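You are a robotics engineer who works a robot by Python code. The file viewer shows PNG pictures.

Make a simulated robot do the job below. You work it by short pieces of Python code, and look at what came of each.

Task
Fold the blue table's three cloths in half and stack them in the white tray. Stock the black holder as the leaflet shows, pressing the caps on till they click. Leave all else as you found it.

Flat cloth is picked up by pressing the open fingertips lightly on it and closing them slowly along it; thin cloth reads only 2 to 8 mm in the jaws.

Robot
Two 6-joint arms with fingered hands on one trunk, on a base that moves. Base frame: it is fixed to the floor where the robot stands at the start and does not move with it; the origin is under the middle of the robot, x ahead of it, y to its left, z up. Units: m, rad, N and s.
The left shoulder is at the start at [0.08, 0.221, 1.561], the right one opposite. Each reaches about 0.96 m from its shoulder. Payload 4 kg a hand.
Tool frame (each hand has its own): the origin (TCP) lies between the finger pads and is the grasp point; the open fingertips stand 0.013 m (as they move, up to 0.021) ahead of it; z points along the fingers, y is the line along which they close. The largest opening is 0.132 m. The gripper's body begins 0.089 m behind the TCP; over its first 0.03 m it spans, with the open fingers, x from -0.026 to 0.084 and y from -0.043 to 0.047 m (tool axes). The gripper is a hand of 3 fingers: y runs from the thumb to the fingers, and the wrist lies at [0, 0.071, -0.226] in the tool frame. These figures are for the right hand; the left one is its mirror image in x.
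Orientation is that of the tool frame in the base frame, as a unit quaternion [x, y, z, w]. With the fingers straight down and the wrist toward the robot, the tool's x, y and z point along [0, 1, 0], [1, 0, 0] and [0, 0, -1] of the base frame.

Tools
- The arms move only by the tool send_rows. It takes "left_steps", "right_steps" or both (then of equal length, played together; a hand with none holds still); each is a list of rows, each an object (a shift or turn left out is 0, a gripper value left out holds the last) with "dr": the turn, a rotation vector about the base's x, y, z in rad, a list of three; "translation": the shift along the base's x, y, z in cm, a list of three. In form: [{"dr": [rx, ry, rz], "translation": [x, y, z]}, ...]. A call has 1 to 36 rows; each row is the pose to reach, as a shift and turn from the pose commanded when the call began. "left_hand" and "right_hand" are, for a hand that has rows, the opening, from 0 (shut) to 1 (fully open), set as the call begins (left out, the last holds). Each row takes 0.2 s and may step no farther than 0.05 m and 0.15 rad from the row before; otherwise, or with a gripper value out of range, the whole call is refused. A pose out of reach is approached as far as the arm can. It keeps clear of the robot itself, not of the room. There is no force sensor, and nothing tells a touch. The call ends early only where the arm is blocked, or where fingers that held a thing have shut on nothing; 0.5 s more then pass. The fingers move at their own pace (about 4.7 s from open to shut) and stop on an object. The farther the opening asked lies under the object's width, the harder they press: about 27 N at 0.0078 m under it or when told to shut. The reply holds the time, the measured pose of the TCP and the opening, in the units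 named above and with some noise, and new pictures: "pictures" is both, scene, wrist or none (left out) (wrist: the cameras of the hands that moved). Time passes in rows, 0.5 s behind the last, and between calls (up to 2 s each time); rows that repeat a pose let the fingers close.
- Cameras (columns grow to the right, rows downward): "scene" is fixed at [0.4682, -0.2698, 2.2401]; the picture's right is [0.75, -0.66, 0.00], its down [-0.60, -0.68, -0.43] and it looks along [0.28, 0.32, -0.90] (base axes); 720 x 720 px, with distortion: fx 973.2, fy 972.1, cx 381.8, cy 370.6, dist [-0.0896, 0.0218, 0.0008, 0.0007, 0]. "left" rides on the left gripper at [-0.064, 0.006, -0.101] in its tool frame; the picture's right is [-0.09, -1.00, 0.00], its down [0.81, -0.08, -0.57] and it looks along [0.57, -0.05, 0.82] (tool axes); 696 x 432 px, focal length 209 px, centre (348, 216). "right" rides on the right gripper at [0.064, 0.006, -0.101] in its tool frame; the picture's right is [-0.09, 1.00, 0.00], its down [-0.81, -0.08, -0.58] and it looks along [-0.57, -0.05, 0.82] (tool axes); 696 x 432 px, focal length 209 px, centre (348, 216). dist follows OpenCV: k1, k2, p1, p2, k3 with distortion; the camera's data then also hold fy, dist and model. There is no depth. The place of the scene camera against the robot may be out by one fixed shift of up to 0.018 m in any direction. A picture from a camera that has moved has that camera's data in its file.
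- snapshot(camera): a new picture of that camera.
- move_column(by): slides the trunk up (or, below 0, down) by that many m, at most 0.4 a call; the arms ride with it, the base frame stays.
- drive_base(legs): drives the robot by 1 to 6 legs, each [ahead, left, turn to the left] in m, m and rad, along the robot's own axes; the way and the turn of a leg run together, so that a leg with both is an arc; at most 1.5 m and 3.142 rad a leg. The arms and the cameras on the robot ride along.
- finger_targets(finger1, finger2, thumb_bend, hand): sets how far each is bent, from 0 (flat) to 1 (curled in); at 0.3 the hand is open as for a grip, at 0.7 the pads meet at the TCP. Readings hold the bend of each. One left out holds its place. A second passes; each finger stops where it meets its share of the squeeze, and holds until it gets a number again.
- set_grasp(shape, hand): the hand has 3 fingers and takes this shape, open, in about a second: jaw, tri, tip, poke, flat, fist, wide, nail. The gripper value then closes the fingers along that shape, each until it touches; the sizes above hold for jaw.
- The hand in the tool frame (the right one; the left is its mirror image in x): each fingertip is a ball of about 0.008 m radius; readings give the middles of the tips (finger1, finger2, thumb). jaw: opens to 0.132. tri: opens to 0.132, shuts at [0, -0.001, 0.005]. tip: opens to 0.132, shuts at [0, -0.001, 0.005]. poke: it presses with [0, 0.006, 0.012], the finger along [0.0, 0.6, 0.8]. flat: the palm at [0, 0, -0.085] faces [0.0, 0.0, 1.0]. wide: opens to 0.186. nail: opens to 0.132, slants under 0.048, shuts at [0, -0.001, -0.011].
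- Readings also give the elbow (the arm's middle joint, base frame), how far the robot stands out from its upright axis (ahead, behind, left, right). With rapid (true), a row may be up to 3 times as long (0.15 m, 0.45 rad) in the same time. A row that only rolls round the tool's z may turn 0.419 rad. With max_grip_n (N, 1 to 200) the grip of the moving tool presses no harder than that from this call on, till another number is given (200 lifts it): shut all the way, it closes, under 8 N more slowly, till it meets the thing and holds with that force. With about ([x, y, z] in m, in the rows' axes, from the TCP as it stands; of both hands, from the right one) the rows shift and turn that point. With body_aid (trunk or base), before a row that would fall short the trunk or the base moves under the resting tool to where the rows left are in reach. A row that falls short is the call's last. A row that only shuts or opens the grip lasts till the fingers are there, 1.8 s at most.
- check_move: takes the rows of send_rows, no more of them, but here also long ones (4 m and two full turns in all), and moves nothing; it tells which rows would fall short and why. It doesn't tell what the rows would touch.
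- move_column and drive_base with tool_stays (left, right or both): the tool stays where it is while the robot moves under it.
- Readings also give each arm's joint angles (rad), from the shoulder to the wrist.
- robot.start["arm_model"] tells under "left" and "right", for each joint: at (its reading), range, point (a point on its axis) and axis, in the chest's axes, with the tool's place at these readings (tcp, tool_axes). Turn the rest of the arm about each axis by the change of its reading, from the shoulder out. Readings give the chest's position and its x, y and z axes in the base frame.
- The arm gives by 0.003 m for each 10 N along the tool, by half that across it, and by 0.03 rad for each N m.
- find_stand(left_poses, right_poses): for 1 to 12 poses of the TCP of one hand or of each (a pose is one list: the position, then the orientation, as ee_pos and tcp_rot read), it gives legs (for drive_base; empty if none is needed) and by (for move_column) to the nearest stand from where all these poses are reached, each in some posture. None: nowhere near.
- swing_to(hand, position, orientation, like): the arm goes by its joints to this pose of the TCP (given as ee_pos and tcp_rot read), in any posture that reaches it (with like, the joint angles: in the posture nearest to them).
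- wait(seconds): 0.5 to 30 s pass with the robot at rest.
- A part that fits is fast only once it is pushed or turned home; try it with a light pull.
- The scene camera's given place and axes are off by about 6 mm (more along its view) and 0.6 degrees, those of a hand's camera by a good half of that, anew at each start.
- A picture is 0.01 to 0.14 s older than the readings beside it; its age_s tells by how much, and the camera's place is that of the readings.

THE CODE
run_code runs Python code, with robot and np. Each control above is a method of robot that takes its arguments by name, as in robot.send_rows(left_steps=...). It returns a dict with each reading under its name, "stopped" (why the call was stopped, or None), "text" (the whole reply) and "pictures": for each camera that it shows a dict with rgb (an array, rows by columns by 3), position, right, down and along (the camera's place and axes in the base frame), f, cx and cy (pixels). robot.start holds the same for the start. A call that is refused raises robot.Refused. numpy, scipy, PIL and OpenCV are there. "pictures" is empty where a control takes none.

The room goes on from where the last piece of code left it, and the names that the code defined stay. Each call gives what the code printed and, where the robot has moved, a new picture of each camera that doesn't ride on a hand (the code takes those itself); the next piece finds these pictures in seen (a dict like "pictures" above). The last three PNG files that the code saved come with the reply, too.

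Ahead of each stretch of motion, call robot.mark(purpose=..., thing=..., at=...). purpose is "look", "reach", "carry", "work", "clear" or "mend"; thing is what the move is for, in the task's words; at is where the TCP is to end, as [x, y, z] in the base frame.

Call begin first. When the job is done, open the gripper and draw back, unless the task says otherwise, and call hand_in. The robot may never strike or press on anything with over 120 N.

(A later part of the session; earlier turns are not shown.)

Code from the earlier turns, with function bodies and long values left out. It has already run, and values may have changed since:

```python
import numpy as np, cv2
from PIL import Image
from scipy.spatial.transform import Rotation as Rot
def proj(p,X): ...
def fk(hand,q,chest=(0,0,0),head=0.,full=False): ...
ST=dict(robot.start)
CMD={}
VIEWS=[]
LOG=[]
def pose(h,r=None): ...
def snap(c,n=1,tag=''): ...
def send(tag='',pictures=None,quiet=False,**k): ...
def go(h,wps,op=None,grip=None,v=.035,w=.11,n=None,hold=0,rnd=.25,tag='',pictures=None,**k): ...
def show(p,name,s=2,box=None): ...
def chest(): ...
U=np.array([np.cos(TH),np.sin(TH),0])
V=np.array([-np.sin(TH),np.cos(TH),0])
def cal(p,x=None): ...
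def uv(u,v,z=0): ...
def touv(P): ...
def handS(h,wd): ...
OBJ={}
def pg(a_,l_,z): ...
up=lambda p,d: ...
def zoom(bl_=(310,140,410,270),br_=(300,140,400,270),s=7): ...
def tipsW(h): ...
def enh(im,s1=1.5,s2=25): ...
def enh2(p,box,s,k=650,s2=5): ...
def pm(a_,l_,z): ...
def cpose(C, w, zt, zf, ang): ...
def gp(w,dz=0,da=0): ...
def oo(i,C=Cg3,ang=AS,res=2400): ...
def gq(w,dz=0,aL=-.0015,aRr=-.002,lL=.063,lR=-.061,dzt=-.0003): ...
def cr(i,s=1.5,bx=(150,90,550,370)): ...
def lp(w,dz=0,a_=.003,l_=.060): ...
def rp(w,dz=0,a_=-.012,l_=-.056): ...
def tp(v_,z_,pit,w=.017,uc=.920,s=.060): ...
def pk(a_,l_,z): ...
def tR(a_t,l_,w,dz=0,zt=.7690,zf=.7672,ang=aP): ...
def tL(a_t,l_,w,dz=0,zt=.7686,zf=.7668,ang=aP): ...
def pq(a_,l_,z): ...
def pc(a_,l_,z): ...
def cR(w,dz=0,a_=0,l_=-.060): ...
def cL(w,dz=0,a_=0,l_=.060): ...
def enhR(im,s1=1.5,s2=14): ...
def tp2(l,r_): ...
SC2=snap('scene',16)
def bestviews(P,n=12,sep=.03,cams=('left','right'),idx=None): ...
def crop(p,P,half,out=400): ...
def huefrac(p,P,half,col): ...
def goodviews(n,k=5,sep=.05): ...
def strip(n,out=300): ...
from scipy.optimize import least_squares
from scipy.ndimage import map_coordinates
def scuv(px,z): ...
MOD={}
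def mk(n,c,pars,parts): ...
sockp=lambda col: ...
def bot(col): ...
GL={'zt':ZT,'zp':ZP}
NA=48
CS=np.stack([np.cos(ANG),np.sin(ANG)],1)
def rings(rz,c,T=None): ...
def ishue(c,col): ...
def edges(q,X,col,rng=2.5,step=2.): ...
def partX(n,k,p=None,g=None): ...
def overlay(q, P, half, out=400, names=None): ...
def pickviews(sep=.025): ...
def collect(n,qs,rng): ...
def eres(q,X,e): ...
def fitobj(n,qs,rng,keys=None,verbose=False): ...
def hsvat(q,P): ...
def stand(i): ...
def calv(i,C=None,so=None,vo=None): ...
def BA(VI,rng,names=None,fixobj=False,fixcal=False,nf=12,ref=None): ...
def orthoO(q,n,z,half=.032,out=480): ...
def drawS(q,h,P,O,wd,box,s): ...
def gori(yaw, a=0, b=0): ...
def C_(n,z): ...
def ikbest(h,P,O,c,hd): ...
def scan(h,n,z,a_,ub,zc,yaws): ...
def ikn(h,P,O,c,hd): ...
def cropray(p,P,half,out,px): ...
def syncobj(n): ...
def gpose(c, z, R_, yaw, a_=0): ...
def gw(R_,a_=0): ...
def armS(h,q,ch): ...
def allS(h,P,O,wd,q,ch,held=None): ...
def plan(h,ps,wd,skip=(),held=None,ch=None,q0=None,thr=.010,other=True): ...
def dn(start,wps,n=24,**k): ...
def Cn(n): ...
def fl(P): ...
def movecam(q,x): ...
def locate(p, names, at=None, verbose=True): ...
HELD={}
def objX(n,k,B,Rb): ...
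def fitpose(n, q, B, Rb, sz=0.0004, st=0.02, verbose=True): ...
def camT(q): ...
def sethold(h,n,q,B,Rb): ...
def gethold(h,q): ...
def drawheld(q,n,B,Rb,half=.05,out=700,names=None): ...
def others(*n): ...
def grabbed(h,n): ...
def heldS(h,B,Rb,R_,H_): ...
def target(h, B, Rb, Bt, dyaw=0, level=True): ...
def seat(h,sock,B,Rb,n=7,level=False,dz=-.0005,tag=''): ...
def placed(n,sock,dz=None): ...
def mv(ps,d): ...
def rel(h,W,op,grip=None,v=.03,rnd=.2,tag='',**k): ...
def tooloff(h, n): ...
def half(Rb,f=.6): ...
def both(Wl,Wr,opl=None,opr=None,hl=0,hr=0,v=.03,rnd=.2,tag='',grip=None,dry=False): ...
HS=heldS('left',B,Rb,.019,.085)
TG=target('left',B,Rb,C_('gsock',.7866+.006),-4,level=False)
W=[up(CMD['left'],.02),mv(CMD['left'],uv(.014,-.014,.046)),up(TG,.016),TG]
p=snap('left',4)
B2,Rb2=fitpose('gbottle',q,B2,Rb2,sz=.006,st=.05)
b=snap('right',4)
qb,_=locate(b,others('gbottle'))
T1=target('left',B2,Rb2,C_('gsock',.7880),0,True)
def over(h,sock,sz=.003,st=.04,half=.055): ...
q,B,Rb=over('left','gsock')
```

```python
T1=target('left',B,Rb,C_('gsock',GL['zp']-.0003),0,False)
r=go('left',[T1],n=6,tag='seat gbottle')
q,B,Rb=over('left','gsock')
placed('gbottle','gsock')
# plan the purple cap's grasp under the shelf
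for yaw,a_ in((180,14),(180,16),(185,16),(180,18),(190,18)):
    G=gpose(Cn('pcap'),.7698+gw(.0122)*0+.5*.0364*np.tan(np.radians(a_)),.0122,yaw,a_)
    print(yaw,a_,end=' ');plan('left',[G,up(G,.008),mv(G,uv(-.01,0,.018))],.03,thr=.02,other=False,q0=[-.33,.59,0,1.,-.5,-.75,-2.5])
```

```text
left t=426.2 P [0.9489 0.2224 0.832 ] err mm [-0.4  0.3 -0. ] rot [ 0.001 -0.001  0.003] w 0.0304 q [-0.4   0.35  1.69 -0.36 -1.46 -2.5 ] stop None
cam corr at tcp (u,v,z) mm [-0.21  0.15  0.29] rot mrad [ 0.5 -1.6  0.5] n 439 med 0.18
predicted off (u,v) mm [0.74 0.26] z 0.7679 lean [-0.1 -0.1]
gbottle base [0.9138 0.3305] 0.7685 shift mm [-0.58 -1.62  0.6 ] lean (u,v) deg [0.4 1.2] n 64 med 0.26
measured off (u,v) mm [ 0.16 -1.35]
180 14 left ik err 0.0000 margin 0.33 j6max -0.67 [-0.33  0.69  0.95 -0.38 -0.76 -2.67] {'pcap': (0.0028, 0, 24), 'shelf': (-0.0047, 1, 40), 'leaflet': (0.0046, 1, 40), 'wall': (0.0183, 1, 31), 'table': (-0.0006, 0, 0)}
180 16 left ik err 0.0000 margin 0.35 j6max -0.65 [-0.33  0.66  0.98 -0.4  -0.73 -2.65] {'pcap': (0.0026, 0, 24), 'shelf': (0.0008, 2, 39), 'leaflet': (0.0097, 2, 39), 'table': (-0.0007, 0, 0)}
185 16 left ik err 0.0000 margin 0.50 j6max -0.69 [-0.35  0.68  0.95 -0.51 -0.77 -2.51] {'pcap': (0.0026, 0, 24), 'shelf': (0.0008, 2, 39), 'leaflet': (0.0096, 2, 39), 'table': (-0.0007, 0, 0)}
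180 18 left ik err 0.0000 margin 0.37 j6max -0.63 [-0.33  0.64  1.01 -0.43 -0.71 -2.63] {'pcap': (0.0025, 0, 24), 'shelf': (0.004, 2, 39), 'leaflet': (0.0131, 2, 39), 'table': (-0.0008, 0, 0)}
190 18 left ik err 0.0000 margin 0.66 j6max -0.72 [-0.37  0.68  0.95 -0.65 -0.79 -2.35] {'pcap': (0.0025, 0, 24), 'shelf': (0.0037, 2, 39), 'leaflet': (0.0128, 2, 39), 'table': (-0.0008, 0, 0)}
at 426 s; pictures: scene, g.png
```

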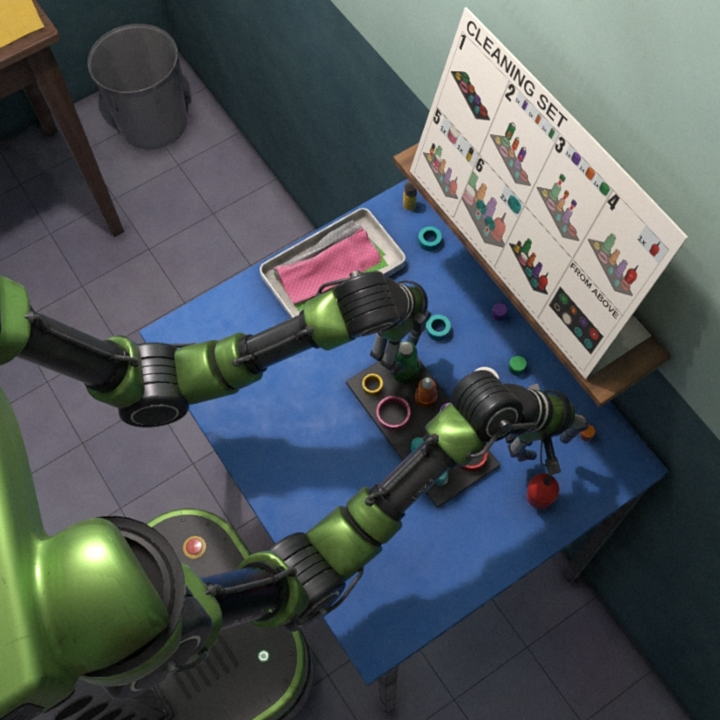

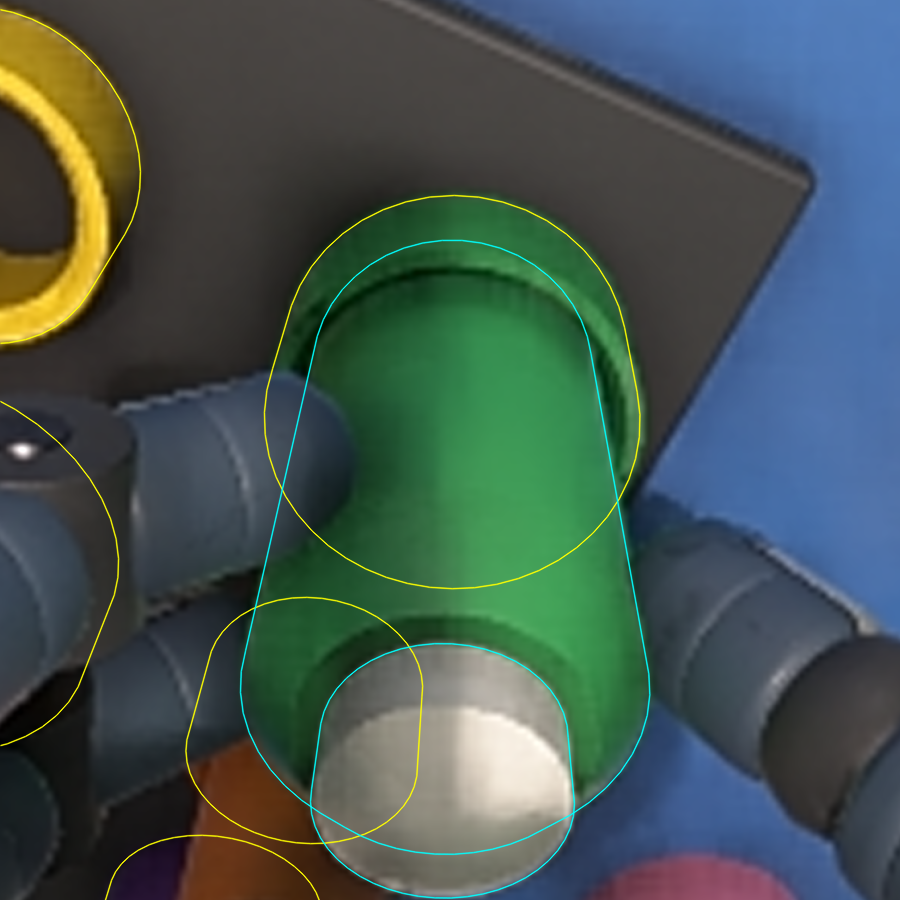

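```python
def logof(p):
    h=p['cam']
    for t,r in LOG:
        if h+'_ee_pos' in r and np.allclose(r[h+'_ee_pos'],p['tool'][0],atol=1e-6): return r
cands=[]
for i,p in enumerate(VIEWS):
    if p['cam']=='scene' or 'tool' not in p: continue
    r=logof(p)
    if r is None: continue
    o='left' if p['cam']=='right' else 'right';P,O=pose(o,r);X=P+O@np.array([0,0,-.185]);q=cal(p);d=X-q['position']
    if d@q['along']<.03: continue
    w=proj(q,X)[0]
    if 0<w[0]<696 and 0<w[1]<432: cands.append((i,p['cam'],w.round().tolist(),round(np.linalg.norm(d),2),(O.T@d/np.linalg.norm(d)).round(2).tolist()))
print(cands)
```

```text
[]
at 426 s; pictures: none, as the robot has not moved
```

```python
cands=[];cs_=cal(SC2)['position']
for i,p in enumerate(VIEWS):
    if p['cam']!='scene' or i<6 or p.get('tag')=='drive': continue
    for j in(i-1,i-2):
        v_=VIEWS[j]
        if v_['cam']!='scene' and 'tool' in v_:
            P,O=v_['tool'];d=P+O@np.array([0,0,-.18])-cs_;d=O.T@d/np.linalg.norm(d);cands.append((round(abs(d[0]),2),i,j,v_['cam'],d.round(2).tolist()))
cands.sort(reverse=True);print(cands[:12])
for h in('left','right'):
    P,O=pose(h);d=P+O@np.array([0,0,-.18])-cs_;print(h,(O.T@d/np.linalg.norm(d)).round(2))
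```

```text
[(np.float64(0.33), 334, 332, 'left', [-0.33, 0.76, 0.56]), (np.float64(0.33), 153, 151, 'left', [-0.33, 0.53, 0.78]), (np.float64(0.32), 358, 356, 'left', [-0.32, 0.62, 0.72]), (np.float64(0.32), 355, 353, 'left', [-0.32, 0.32, 0.89]), (np.float64(0.32), 352, 350, 'left', [-0.32, 0.32, 0.89]), (np.float64(0.32), 328, 326, 'left', [-0.32, 0.77, 0.56]), (np.float64(0.32), 325, 323, 'left', [-0.32, 0.77, 0.56]), (np.float64(0.32), 271, 269, 'left', [-0.32, 0.58, 0.75]), (np.float64(0.32), 266, 264, 'left', [-0.32, 0.28, 0.91]), (np.float64(0.32), 258, 256, 'left', [-0.32, 0.77, 0.55]), (np.float64(0.32), 170, 168, 'left', [-0.32, 0.86, 0.39]), (np.float64(0.32), 165, 163, 'left', [-0.32, 0.5, 0.8])]
left [-0.36 -0.42  0.83]
right [-0.35 -0.05  0.94]
at 426 s; pictures: none, as the robot has not moved
```

```python
NECK=np.array([[0,.0,-.135,.034],[0,.008,-.15,.031],[0,.025,-.172,.032],[0,.04,-.19,.034],[0,.055,-.208,.035],[0,.0695,-.226,.04]])
def sideview(i,j,out=600):
    q=cal(VIEWS[i]);P,O=VIEWS[j]['tool'];X0=P+O@np.array([0,.025,-.17]);w=proj(q,X0)[0];sc_=out/(2*q['f']*.095/((X0-q['position'])@q['along']))
    M=np.float32([[sc_,0,out/2-w[0]*sc_],[0,sc_,out/2-w[1]*sc_]]);im=cv2.warpAffine(np.ascontiguousarray(np.clip(255*(q['rgb']/255.)**.7,0,255).astype(np.uint8)),M,(out,out),flags=cv2.INTER_CUBIC)
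    for s_ in NECK:
        X=P+O@s_[:3];c=(proj(q,X)[0]-w)*sc_+out/2;cv2.circle(im,tuple(c.round().astype(int).tolist()),int(sc_*q['f']*s_[3]/((X-q['position'])@q['along'])),(255,255,0),1,cv2.LINE_AA)
    return im
sc=snap('scene',6);a=snap('left',1);b=snap('right',1);n_=len(VIEWS)
Image.fromarray(np.vstack([np.hstack([sideview(170,168),sideview(334,332),sideview(266,264)]),np.hstack([sideview(170,169),sideview(n_-3,n_-2),sideview(n_-3,n_-1)])])).save('q.png')
```

```text
at 426 s; pictures: q.png
```

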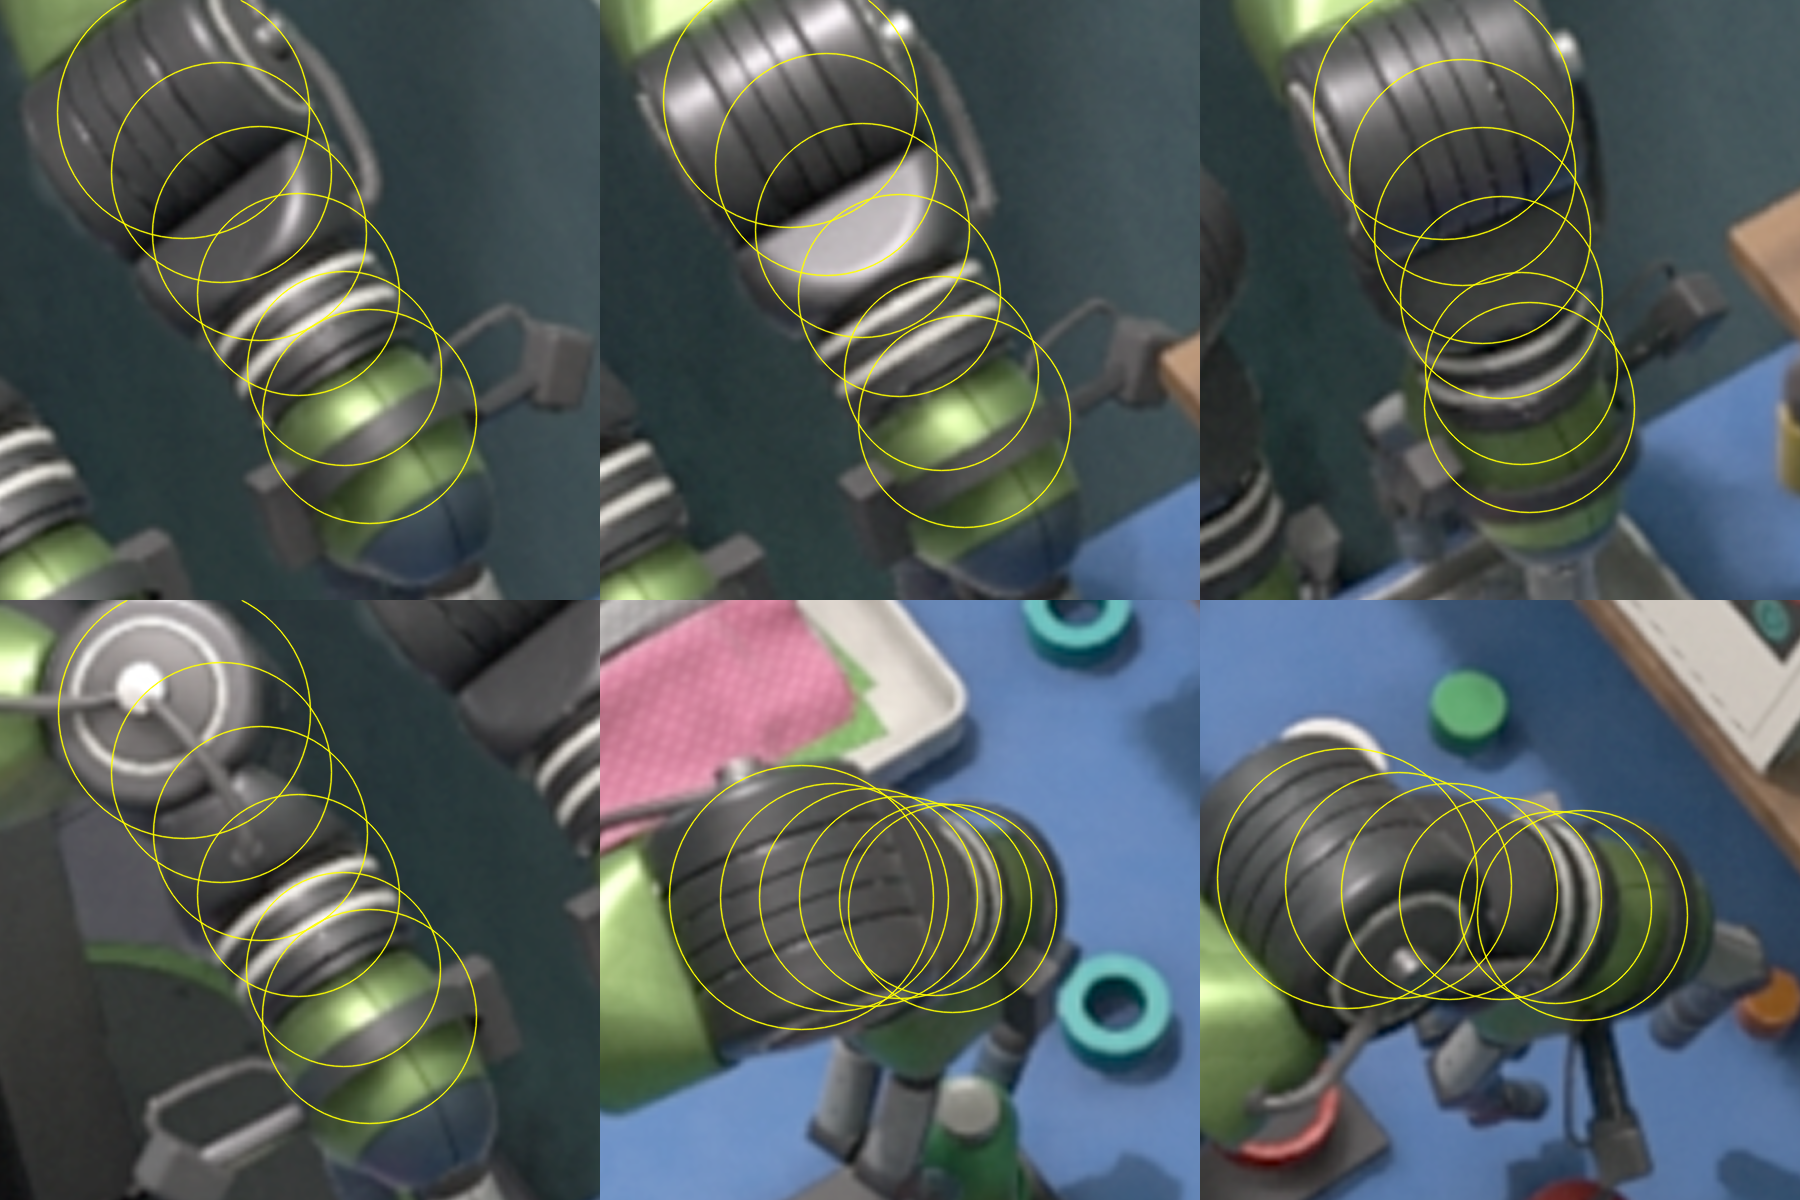

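```python
def armS(h,q,ch):
    P,O,pts=fk(h,q,ch[0],ch[1],True);w=pts[5];el=pts[3];f=(w-el)/np.linalg.norm(w-el);j7=O@np.array([0,.64,-.77]);ax=np.cross(f,j7);ax/=np.linalg.norm(ax)+1e-9
    S=[np.r_[w+t*ax,.041] for t in(-.022,0,.022)]+[np.r_[w-t*f,.043] for t in np.arange(.05,.36,.04)]
    return np.array(S)
def allS(h,P,O,wd,q,ch,held=None):
    S=handS(h,wd);S=np.r_[S[:38],NECK[:5],S[-3:]]
    if held is not None: S=np.r_[S,held]
    return np.r_[np.c_[S[:,:3]@O.T+P,S[:,3]],armS(h,q,ch)]
def cappose(n,yaw,a_,zf=.7698,off=np.zeros(3)):
    R_=MOD[n]['p']['R'];return gpose(Cn(n)+off,zf+.5*(gw(R_)+.014)*np.tan(np.radians(a_)),R_,yaw,a_)
for yaw,a_ in((186,13),(186,15),(186,17)):
    G=cappose('pcap',yaw,a_)
    print(yaw,a_,end=' ');plan('left',[G,up(G,.006)],.03,thr=.025,other=False,q0=[-.33,.59,0,1.,-.5,-.75,-2.5])
    print(yaw,a_,end=' ');plan('left',[mv(G,uv(-.012,0,.016)),mv(G,uv(-.03,0,.022))],.03,thr=.025,other=False,q0=[-.33,.59,0,1.,-.5,-.75,-2.5])
```

```text
186 13 left ik err 0.0000 margin 0.54 j6max -0.72 [-0.34  0.77  0.77 -0.53 -0.73 -2.46] {'pcap': (0.0029, 0, 24), 'shelf': (-0.0031, 0, 46), 'leaflet': (0.0022, 1, 46), 'wall': (0.0174, 0, 31), 'table': (-0.0009, 0, 0)}
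186 13 left ik err 0.0000 margin 0.46 j6max -0.80 [-0.35  0.65  1.04 -0.47 -0.87 -2.54] {'ring1': (0.0227, 1, 15), 'pcap': (0.0045, 0, 24), 'shelf': (-0.0043, 0, 41), 'leaflet': (0.005, 0, 41), 'table': (0.0151, 0, 0)}
186 15 left ik err 0.0000 margin 0.56 j6max -0.70 [-0.34  0.74  0.81 -0.56 -0.72 -2.44] {'pcap': (0.0027, 0, 24), 'shelf': (0.0031, 1, 41), 'leaflet': (0.0095, 1, 46), 'wall': (0.0195, 0, 31), 'table': (-0.0011, 0, 0)}
186 15 left ik err 0.0000 margin 0.48 j6max -0.79 [-0.36  0.63  1.06 -0.5  -0.85 -2.52] {'ring1': (0.022, 1, 15), 'pcap': (0.0059, 0, 24), 'shelf': (0.0018, 0, 41), 'leaflet': (0.0109, 0, 41), 'table': (0.0149, 0, 0)}
186 17 left ik err 0.0000 margin 0.58 j6max -0.69 [-0.35  0.72  0.85 -0.59 -0.71 -2.42] {'pcap': (0.0025, 0, 24), 'shelf': (0.0081, 1, 41), 'leaflet': (0.0169, 1, 46), 'wall': (0.0217, 1, 31), 'table': (-0.0012, 0, 0)}
186 17 left ik err 0.0000 margin 0.50 j6max -0.77 [-0.36  0.6   1.09 -0.53 -0.83 -2.5 ] {'ring1': (0.0213, 1, 15), 'pcap': (0.0073, 0, 24), 'shelf': (0.0081, 0, 41), 'leaflet': (0.0171, 0, 41), 'table': (0.0148, 0, 0)}
at 426 s; pictures: none, as the robot has not moved
```

```python
GPC=cappose('pcap',186,17.5,zf=.7692)
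HPC=mv(GPC,uv(-.04,0,.022))
W=[up(CMD['left'],.04),(uv(.945,.335,.888),gori(192,9)),(uv(1.005,.333,.852),gori(187,16)),HPC]
qq=plan('left',dn(CMD['left'],W,40),.046,thr=.02)
plan('left',dn(HPC,[mv(GPC,uv(-.006,0,.010)),up(GPC,.002)],20),.03,thr=.02,q0=qq)
robot.mark(purpose='reach',thing='purple cap',at=fl(GPC[0]))
r=rel('left',W,.046/.132,v=.026,tag='to pcap')
x,q,B=tooloff('left','pcap');show(q,'q',2)
```

```text
left ik err 0.0000 margin 0.40 j6max -0.84 [-0.37  0.57  1.15 -0.54 -0.84 -2.5 ] {'ring1': (0.0129, 39, 13), 'pcap': (0.0154, 40, 24), 'gbottle': (0.0021, 3, 0), 'gbottle_n': (0.0034, 19, 12), 'shelf': (0.018, 34, 38), 'table': (0.0178, 40, 0)}
left ik err 0.0000 margin 0.50 j6max -0.69 [-0.35  0.71  0.84 -0.61 -0.69 -2.4 ] {'ring1': (0.0162, 0, 14), 'pcap': (0.0005, 16, 24), 'shelf': (0.0119, 16, 41), 'leaflet': (0.0193, 20, 46), 'table': (0.0002, 20, 0)}
left t=430.2 P [1.1    0.1969 0.7995] err mm [-0.4  0.2 -1.1] rot [ 0.003  0.002 -0.004] w 0.0452 q [-0.38  0.55  1.18 -0.53 -0.85 -2.51] stop None
cam corr at tcp (u,v,z) mm [-0.4   0.24 -0.08] rot mrad [-1.3 -0.   0.1] n 177 med 0.22
pcap base [1.1076 0.3304] 0.7609 shift mm [-0.11  0.19  0.05] lean (u,v) deg [0. 0.] n 43 med 0.26
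axis in tool mm [  4.2 -40.8   4.5]
at 430 s; pictures: scene, q.png
```

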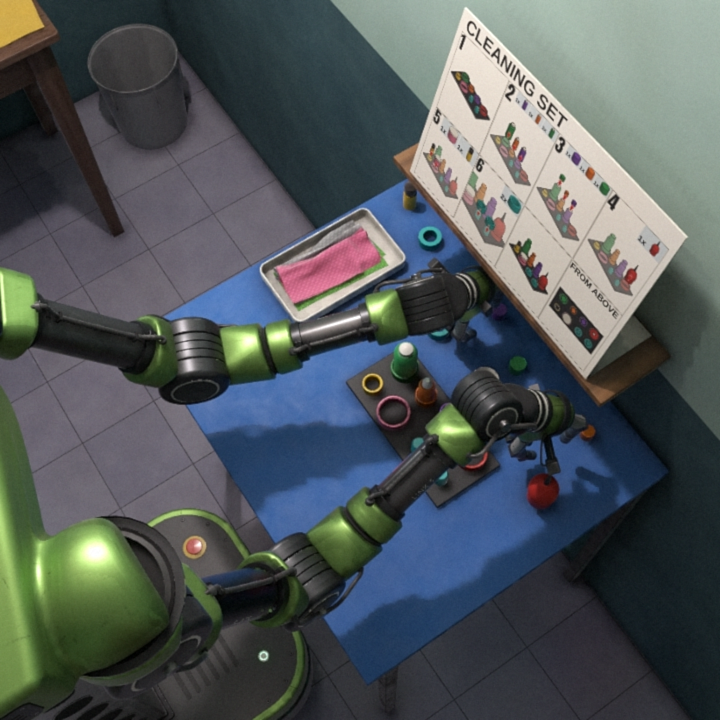

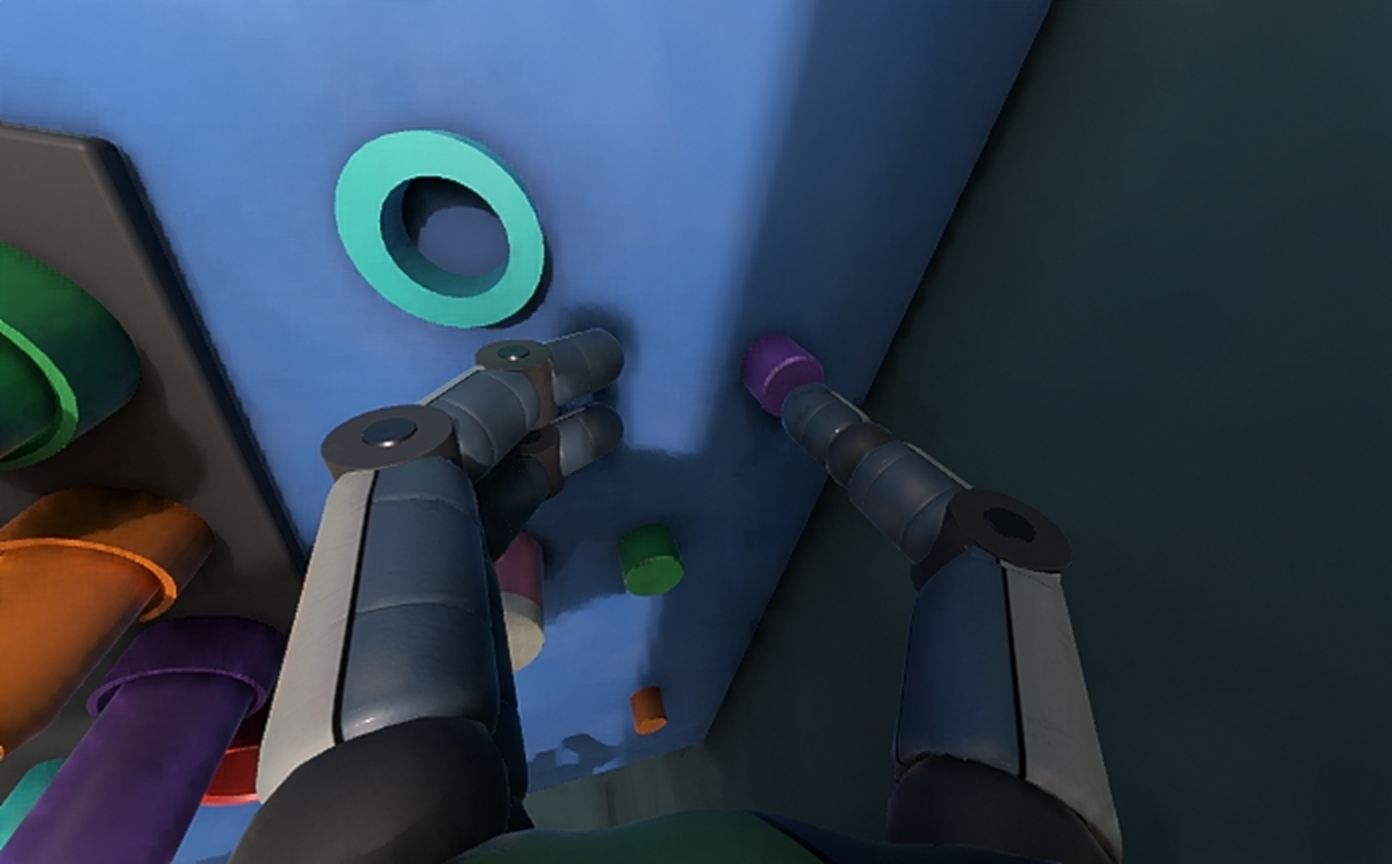

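```python
W=[mv(GPC,uv(-.002,0,.014)),up(GPC,.003)]
plan('left',dn(CMD['left'],W,30,rnd=.08),.031,thr=.02)
r=go('left',W,op=.031/.132,n=8,rnd=.08,tag='at pcap')
x,q,B=tooloff('left','pcap');show(np.clip(255*(q['rgb']/255.)**.75,0,255).astype(np.uint8),'q',5,(250,130,450,290))
print([(touv(t).round(4).tolist(),round(t[2],4)) for t in tipsW('left')])
```

```text
left ik err 0.0000 margin 0.50 j6max -0.69 [-0.35  0.71  0.85 -0.6  -0.69 -2.4 ] {'ring1': (0.016, 0, 14), 'pcap': (0.0033, 28, 24), 'shelf': (0.0081, 22, 41), 'leaflet': (0.0174, 22, 41), 'table': (0.001, 30, 0)}
left t=432.2 P [1.14   0.1917 0.7809] err mm [-0.1 -0.1 -0.7] rot [ 0.003  0.002 -0.004] w 0.0312 q [-0.35  0.69  0.88 -0.6  -0.71 -2.42] stop None
cam corr at tcp (u,v,z) mm [-0.21  0.04  0.27] rot mrad [-0.2  0.8 -0.6] n 146 med 0.26
pcap base [1.108  0.3302] 0.7608 shift mm [ 0.26 -0.04 -0.01] lean (u,v) deg [-0. -0.] n 55 med 0.29
axis in tool mm [0.  1.1 4.5]
[([1.0855, 0.3404], np.float64(0.7696)), ([1.0879, 0.3168], np.float64(0.7687)), ([1.1319, 0.3317], np.float64(0.7844))]
at 432 s; pictures: scene, q.png
```

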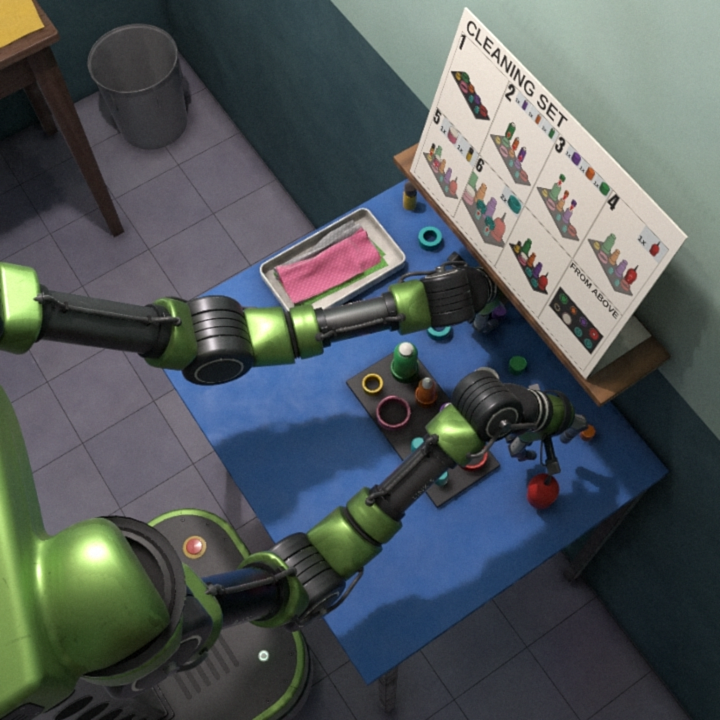

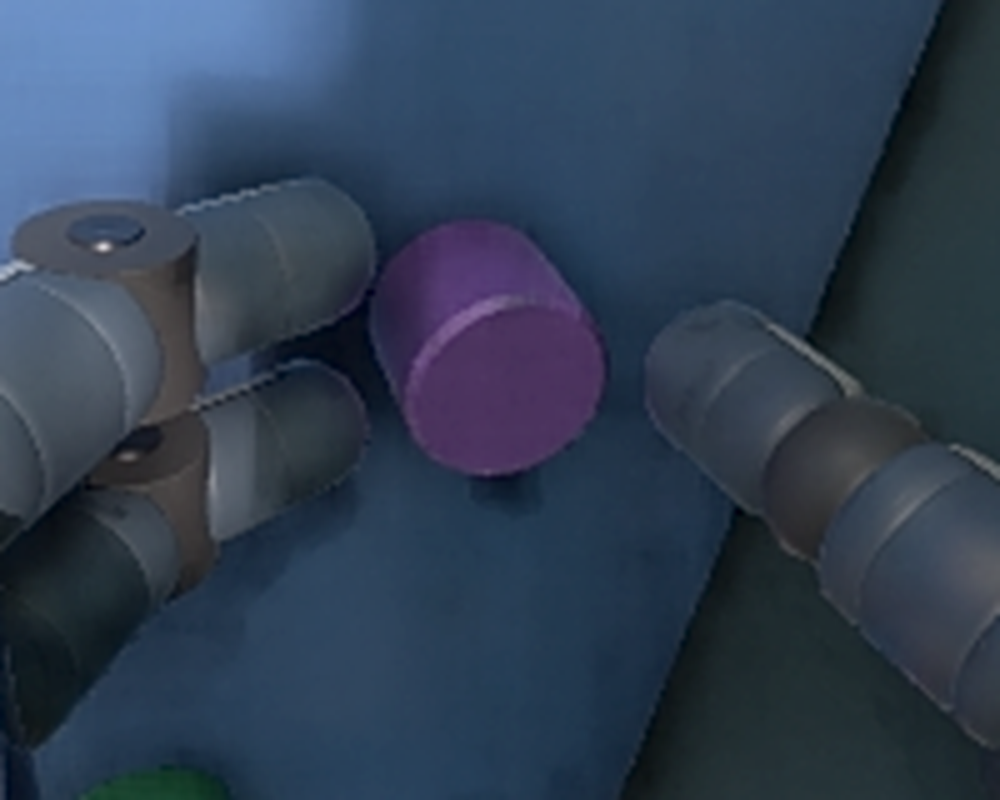

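```python
c0=CMD['left']
r=send('close pcap',left=[up(c0,-.0015),up(c0,-.0027),up(c0,-.0027),up(c0,-.0027)],left_hand=0,max_grip_n=16)
print(ST['left_fingertips'],[(touv(t).round(4).tolist(),round(t[2],4)) for t in tipsW('left')])
def gam(im,g=.7): return np.clip(255*(im/255.)**g,0,255).astype(np.uint8)
p=snap('left',4);q,sh=locate(p,others('pcap'));B,Rb=fitpose('pcap',q,C_('pcap',GL['zt']),np.eye(3),sz=.001,st=.08)
Image.fromarray(gam(drawheld(q,'pcap',B,Rb,.035,800))).save('g.png')
```

```text
left t=433.5 P [1.1403 0.1918 0.7792] err mm [ 0.2 -0.   0.3] rot [ 0.003  0.002 -0.004] w 0.0172 q [-0.35  0.69  0.87 -0.6  -0.7  -2.41] stop None
[[-0.012, 0.0143, 0.0055], [0.0118, 0.0193, 0.0057], [-0.0006, -0.0151, 0.004]] [([1.095, 0.341], np.float64(0.7697)), ([1.0927, 0.3169], np.float64(0.7679)), ([1.1236, 0.3324], np.float64(0.7799))]
cam corr at tcp (u,v,z) mm [-0.32  0.23  0.13] rot mrad [-1.   0.5 -0.1] n 141 med 0.3
pcap base [1.1073 0.3296] 0.7619 shift mm [-0.37 -0.56  1.06] lean (u,v) deg [-6.9 -2.5] n 39 med 0.26
at 434 s; pictures: scene, g.png
```

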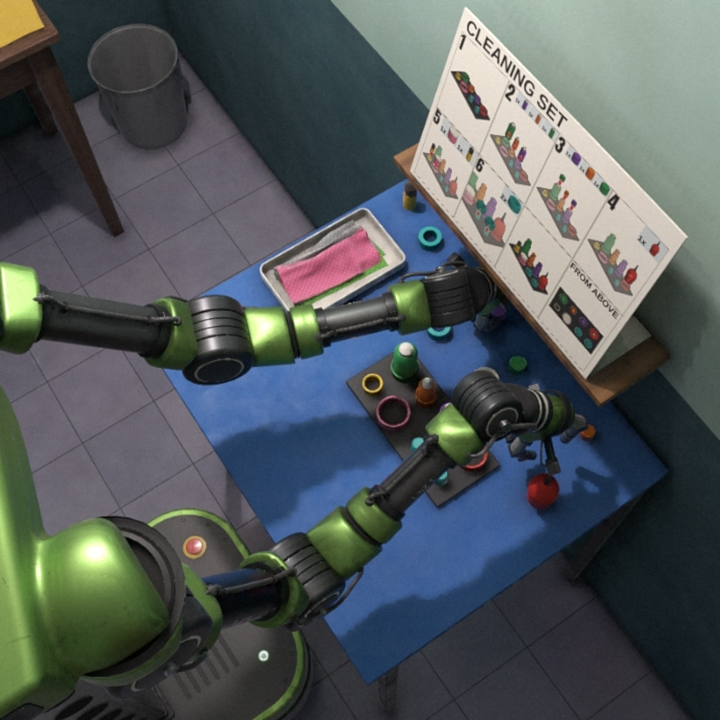

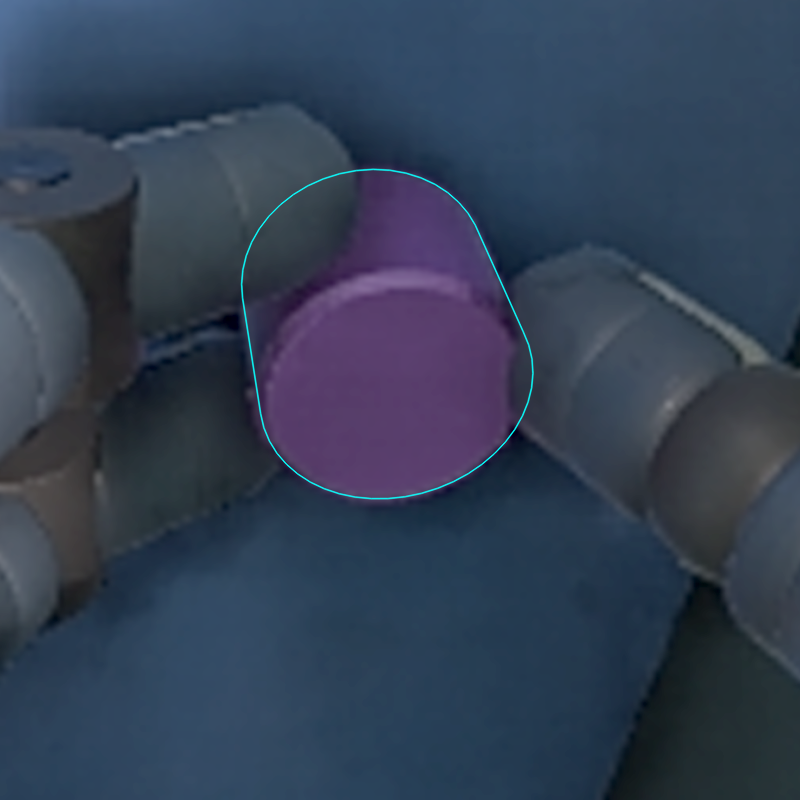

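```python
sethold('left','pcap',q,B,Rb);MOD['pcap']['gone']=True;OBJ.pop('pcap',None)
robot.mark(purpose='carry',thing='purple cap',at=fl(C_('psock',.852)))
r=go('left',[mv(CMD['left'],uv(-.004,0,.007)),mv(CMD['left'],uv(-.03,-.004,.012))],n=5,rnd=.1,tag='lift pcap')
print(ST['left_fingertips'])
p=snap('left',4);q,sh=locate(p,others('pcap'));B,Rb=gethold('left',q);B,Rb=fitpose('pcap',q,B,Rb,sz=.003,st=.15)
Image.fromarray(gam(drawheld(q,'pcap',B,Rb,.035,800))).save('g.png')
```

```text
left t=435.2 P [1.1097 0.192  0.7898] err mm [-0.1  0.5 -1.1] rot [ 0.003  0.002 -0.004] w 0.0164 q [-0.37  0.59  1.09 -0.56 -0.81 -2.47] stop None
[[-0.012, 0.0143, 0.0055], [0.0118, 0.0193, 0.0057], [-0.0006, -0.0151, 0.004]]
cam corr at tcp (u,v,z) mm [-0.29  0.24  0.11] rot mrad [-1.4 -1.9 -0.1] n 161 med 0.18
pcap base [1.0774 0.3263] 0.7719 shift mm [ 0.41  0.17 -0.59] lean (u,v) deg [-7.8 -5.3] n 48 med 0.37
at 435 s; pictures: scene, g.png
```

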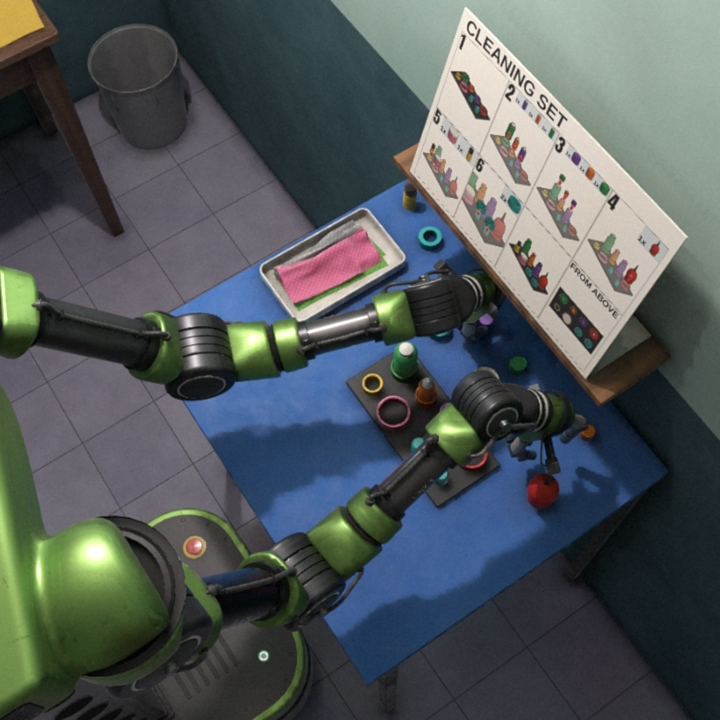

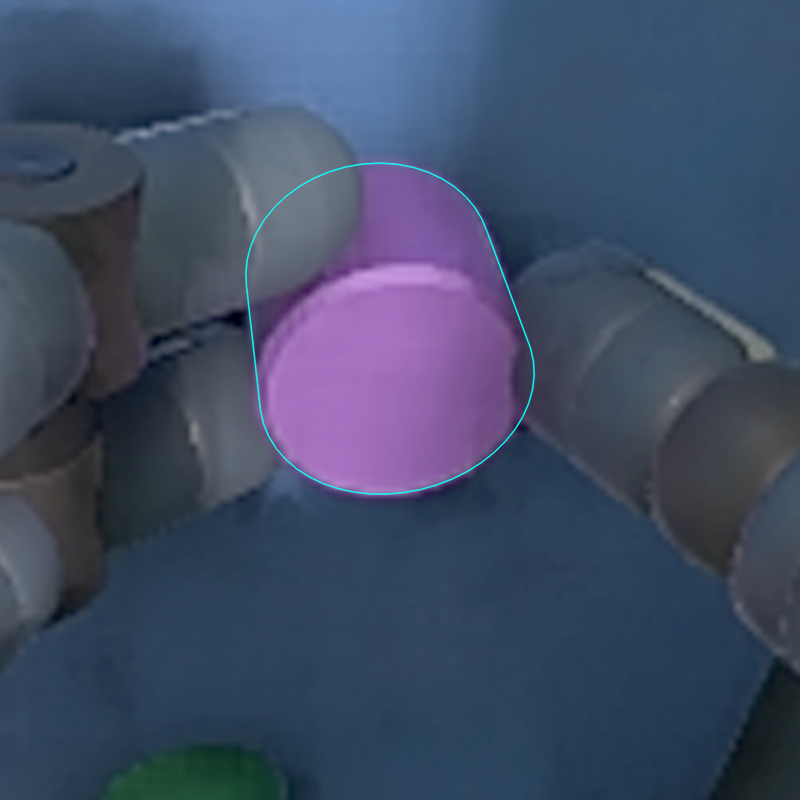

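```python
def crease(q,n,B,Rb,rng):
    # near half of a cap's top edge: strongest step in brightness
    p=MOD[n]['p'];Xl=rings([(p['R']-.0002,p['zt']-.0009-GL['zt'])],np.zeros(3));X=Xl@Rb.T+B;nr=np.c_[CS,np.zeros(NA)]@Rb.T;d=q['position']-X;d/=np.linalg.norm(d,axis=1)[:,None]
    hz=(nr*d).sum(1);k=np.nonzero(hz>.6*hz.max())[0];w=proj(q,X[k]);nm=proj(q,X[k]+nr[k]*.001)-w;tg=proj(q,X[k]+np.cross(Rb[:,2],nr[k])*.001)-w
    n2=np.c_[tg[:,1],-tg[:,0]];n2/=np.linalg.norm(n2,axis=1)[:,None];n2*=np.sign((n2*nm).sum(1))[:,None]
    o=np.arange(-rng-1,rng+1.01,.25);S=w[:,None]+o[None,:,None]*n2[:,None];C=np.stack([map_coordinates(q['rgb'][...,c],[S[...,1],S[...,0]],order=1,mode='nearest',output=float) for c in range(3)],-1)
    L=np.log(C.mean(2)+8);G=L[:,:-4]-L[:,4:];j=G.argmax(1);m=np.arange(len(k));col=MOD[n]['parts'][0][0]
    ok=(G[m,j]>.08)&(j>0)&(j<G.shape[1]-1)&ishue(C[:,0],col)&ishue(C[:,-1],col)
    if ok.sum()<4: return None
    return Xl[k][ok],(w+o[j+2][:,None]*n2)[ok],n2[ok]
def fitM(n,qs,B,Rb,sz=.0004,st=.02,cr=(),verbose=True,sxy=.004):
    x=np.zeros(5)
    def T(x): return B+x[:3],Rot.from_rotvec([x[3],x[4],0]).as_matrix()@Rb
    for rng in(3.5,2,1.5):
        ob=[(q,k,edges(q,objX(n,k,*T(x)),MOD[n]['parts'][k][0],rng,1.)) for q in qs for k in range(len(MOD[n]['parts']))];ob=[o for o in ob if o[2]]
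        oc=[(qs[i],crease(qs[i],n,*T(x),rng)) for i in cr];oc=[o for o in oc if o[1]]
        if not ob: print('no edges');return B,Rb
        def f(x):
            b_,r_=T(x);r=np.concatenate([eres(q,objX(n,k,b_,r_),e) for q,k,e in ob]+[1.5*((proj(q,c[0]@r_.T+b_)-c[1])*c[2]).sum(1) for q,c in oc]);r=np.sign(r)*.5*np.sqrt(np.log1p((r/.5)**2))/.6
            return np.r_[r,x[:2]/sxy,x[2]/sz,x[3:]/st]
        s_=least_squares(f,x,x_scale=.001);x=s_.x
    B2,R2=T(x)
    if verbose: print(n,'base',touv(B2).round(4),B2[2].round(4),'shift mm',(np.array([x[:3]@U,x[:3]@V,x[2]])*1e3).round(2),'lean (u,v) deg',np.degrees([R2[:,2]@U,R2[:,2]@V]).round(1),'n',[len(o[2]['t']) for o in ob],[len(o[1][0]) for o in oc],'med',np.median(np.abs(s_.fun)).round(2))
    return B2,R2
B,Rb=fitM('pcap',[q],B,Rb,sz=.003,st=.15,cr=[0]);sethold('left','pcap',q,B,Rb)
i0=[i for i,p_ in enumerate(VIEWS) if p_['cam']=='left'][-3];q0_,_=locate(VIEWS[i0],others('pcap'));print('upright check');fitM('pcap',[q0_],C_('pcap',GL['zt']),np.eye(3),sz=.003,st=.15,cr=[0])
b=snap('right',8);qb,_=locate(b,others());sc=snap('scene',8)
POS={}
for n,s_ in(('pbottle','psock'),('obottle','osock'),('gbottle','gsock')):
    POS[n]=fitM(n,[q,qb,cal(sc)],C_(s_,GL['zp']),np.eye(3),sz=.0005,st=.004)
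Image.fromarray(gam(drawheld(qb,'pbottle',*POS['pbottle'],.09,800))).save('g.png')
```

```text
pcap base [1.0775 0.3261] 0.7724 shift mm [ 0.17 -0.25  0.42] lean (u,v) deg [-10.3  -1.4] n [46] [12] med 0.49
cam corr at tcp (u,v,z) mm [-0.21  0.04  0.27] rot mrad [-0.2  0.8 -0.6] n 146 med 0.26
upright check
pcap base [1.1083 0.3301] 0.7607 shift mm [ 0.56 -0.13 -0.15] lean (u,v) deg [-1.4  0.3] n [50] [10] med 0.19
cam corr at tcp (u,v,z) mm [1.14 0.04 0.45] rot mrad [ 0.1 -2.7 -0.1] n 325 med 0.27
pbottle base [0.9134 0.2118] 0.7688 shift mm [0.42 0.03 0.61] lean (u,v) deg [0.1 0.1] n [6, 8, 23] [] med 0.37
obottle base [0.9135 0.2727] 0.7689 shift mm [0.17 0.67 0.74] lean (u,v) deg [-0.  0.] n [18, 20, 13] [] med 0.35
gbottle base [0.914  0.3321] 0.7685 shift mm [0.32 0.33 0.3 ] lean (u,v) deg [-0.1 -0. ] n [7, 34, 47] [] med 0.57
at 435 s; pictures: g.png
```

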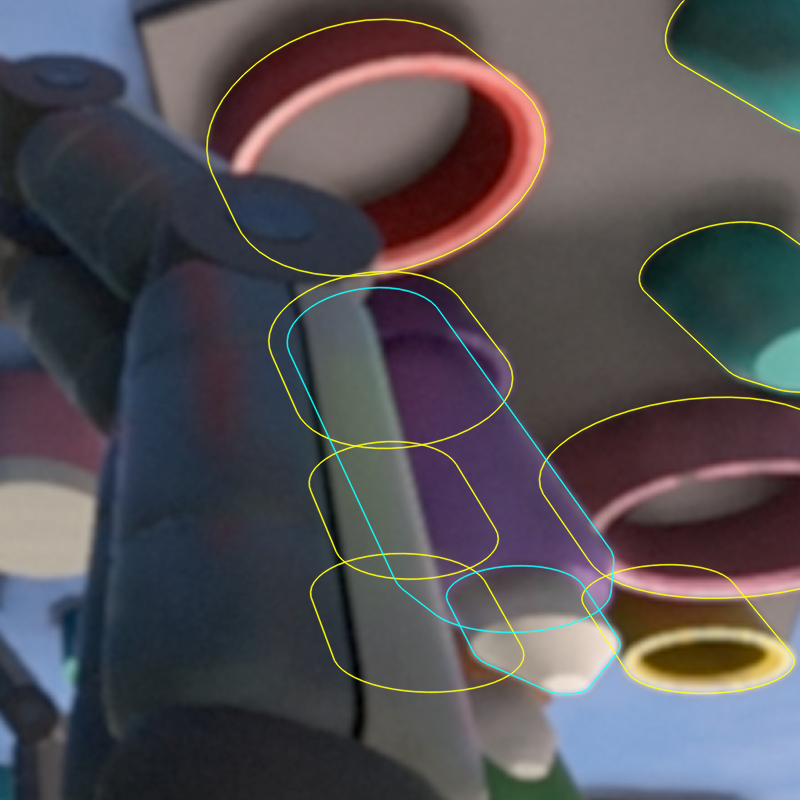

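```python
def leanR(du,dv): ax=np.radians(du)*U+np.radians(dv)*V;return Rot.from_rotvec(np.cross([0,0,1.],ax)).as_matrix()
Rb=leanR(-9,-2);sethold('left','pcap',q,B,Rb)
HS=heldS('left',B,Rb,.0122,.02)
def top(n,key='z4'): return POS[n][0]+[0,0,MOD[n]['p'][key]-GL['zt']]
print(top('pbottle'),top('pbottle','z3')[2],top('pbottle','z2')[2])
for dy in(0,8,14):
    TG=target('left',B,Rb,top('pbottle')+[0,0,.003],dy)
    W=[mv(CMD['left'],uv(-.035,-.012,.04)),(uv(.985,.28,.875),gori(186+dy*.5,14)),mv(TG,uv(.012,.008,.022)),TG]
    plan('left',dn(CMD['left'],W,40),.017,held=HS,thr=.02)
```

```text
[0.9324 0.0982 0.8475] 0.8415070207709274 0.8327328879119684
left ik err 0.0000 margin 0.45 j6max -0.80 [-0.65  0.47  1.57 -0.54 -1.37 -2.46] {'pbottle': (0.0154, 40, 46), 'pbottle_n': (-0.0014, 40, 46), 'shelf': (0.0136, 10, 38), 'table': (0.0065, 0, 46), 'other': (-0.0488, 39, 45)}
left ik err 0.0000 margin 0.48 j6max -0.80 [-0.67  0.49  1.53 -0.63 -1.44 -2.33] {'pbottle': (0.0154, 40, 46), 'pbottle_n': (-0.0014, 40, 46), 'shelf': (0.0136, 10, 38), 'table': (0.0065, 0, 46), 'other': (-0.0515, 40, 45)}
left ik err 0.0000 margin 0.48 j6max -0.80 [-0.68  0.51  1.5  -0.69 -1.49 -2.24] {'pbottle': (0.0154, 40, 46), 'pbottle_n': (-0.0014, 40, 46), 'shelf': (0.0136, 10, 38), 'table': (0.0065, 0, 46), 'other': (-0.0526, 40, 45)}
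at 435 s; pictures: none, as the robot has not moved
```

```python
for yaw,a_ in((160,14),(165,14),(165,15.5),(169,15)):
    G=cappose('ocap',yaw,a_,zf=.7695,off=-.0012*U);W_=[mv(G,uv(-.045,.002,.026)),mv(G,uv(-.002,0,.014)),up(G,.003)]
    print(yaw,a_,end=' ');qr=plan('right',dn(CMD['right'],W_,30,rnd=.08),.028,thr=.02,other=False)
    SO=allS('right',*up(G,.003),.028,qr,chest());TG=target('left',B,Rb,top('pbottle')+[0,0,.003],0)
    plan('left',[TG,up(TG,-.03)],.017,thr=.02,other=SO,q0=[-.65,.47,0,1.57,-.54,-1.37,-2.46])
```

```text
160 14 right ik err 0.0000 margin 0.35 j6max -0.83 [-0.06  0.57  1.11 -0.46 -0.83 -2.57] {'blower': (0.0177, 0, 1), 'ocap': (0.0022, 27, 24), 'shelf': (0.0068, 26, 41), 'leaflet': (0.016, 26, 41), 'brR': (0.0118, 28, 38), 'table': (0.0014, 30, 0)}
left ik err 0.0000 margin 0.54 j6max -1.31 [-0.65  0.44  1.52 -0.55 -1.31 -2.42] {'pbottle': (-0.0064, 1, 12), 'pbottle_n': (-0.001, 1, 0), 'other': (-0.0204, 1, 45)}
165 14 right ik err 0.0000 margin 0.24 j6max -0.80 [-0.04  0.55  1.13 -0.35 -0.8  -2.71] {'blower': (0.0163, 11, 5), 'ocap': (0.0021, 27, 24), 'shelf': (0.0084, 26, 41), 'leaflet': (0.0175, 26, 41), 'brR': (0.0129, 26, 37), 'table': (0.0014, 30, 0)}
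left ik err 0.0000 margin 0.54 j6max -1.31 [-0.65  0.44  1.52 -0.55 -1.31 -2.42] {'pbottle': (-0.0064, 1, 12), 'pbottle_n': (-0.001, 1, 0), 'other': (-0.0116, 1, 45)}
165 15.5 right ik err 0.0000 margin 0.25 j6max -0.78 [-0.04  0.54  1.15 -0.37 -0.78 -2.69] {'blower': (0.0161, 13, 6), 'ocap': (0.0023, 28, 24), 'shelf': (0.013, 26, 41), 'brR': (0.0146, 26, 37), 'table': (0.0013, 30, 0)}
left ik err 0.0000 margin 0.54 j6max -1.31 [-0.65  0.44  1.52 -0.55 -1.31 -2.42] {'pbottle': (-0.0064, 1, 12), 'pbottle_n': (-0.001, 1, 0), 'other': (-0.012, 1, 45)}
169 15 right ik err 0.0000 margin 0.15 j6max -0.77 [-0.03  0.54  1.16 -0.27 -0.77 -2.81] {'blower': (0.013, 15, 6), 'ocap': (0.0022, 28, 24), 'shelf': (0.0126, 27, 41), 'brR': (0.0146, 26, 37), 'table': (0.0013, 30, 0)}
left ik err 0.0000 margin 0.54 j6max -1.31 [-0.65  0.44  1.52 -0.55 -1.31 -2.42] {'pbottle': (-0.0064, 1, 12), 'pbottle_n': (-0.001, 1, 0), 'other': (-0.0045, 1, 45)}
at 435 s; pictures: none, as the robot has not moved
```

```python
GOC=cappose('ocap',162,15,zf=.7695,off=-.0012*U)
PKR=(uv(1.072,.012,.803),GOC[1])
Wr=[(uv(1.045,.068,.812),gori(160,14)),PKR]
qr=plan('right',dn(CMD['right'],Wr,30),.03,thr=.02,other=False)
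TG=target('left',B,Rb,top('pbottle')+[0,0,.003],0)
Wl=[mv(CMD['left'],uv(-.035,-.012,.04)),(uv(.985,.28,.875),gori(186,14)),mv(TG,uv(.012,.008,.022)),TG]
plan('left',dn(CMD['left'],Wl,40)+[up(TG,-.02)],.017,held=HS,thr=.03,other=allS('right',*PKR,.03,qr,chest()))
both(Wl,Wr,v=.024,dry=True)
```

```text
right ik err 0.0000 margin 0.20 j6max -0.86 [ 0.06  0.5   1.29 -0.28 -0.86 -2.8 ] {'blower': (0.0068, 20, 6), 'blower_n': (0.0171, 20, 7), 'shelf': (0.0111, 27, 40)}
left ik err 0.0000 margin 0.45 j6max -0.80 [-0.65  0.45  1.54 -0.54 -1.33 -2.43] {'ring1': (0.0209, 0, 15), 'pbottle': (-0.0046, 41, 46), 'pbottle_n': (-0.0209, 41, 46), 'shelf': (0.0136, 10, 38), 'leaflet': (0.0227, 10, 38), 'table': (0.0065, 0, 46)}
rows 13 gap between arms (np.float64(0.061), 3)
at 435 s; pictures: none, as the robot has not moved
```

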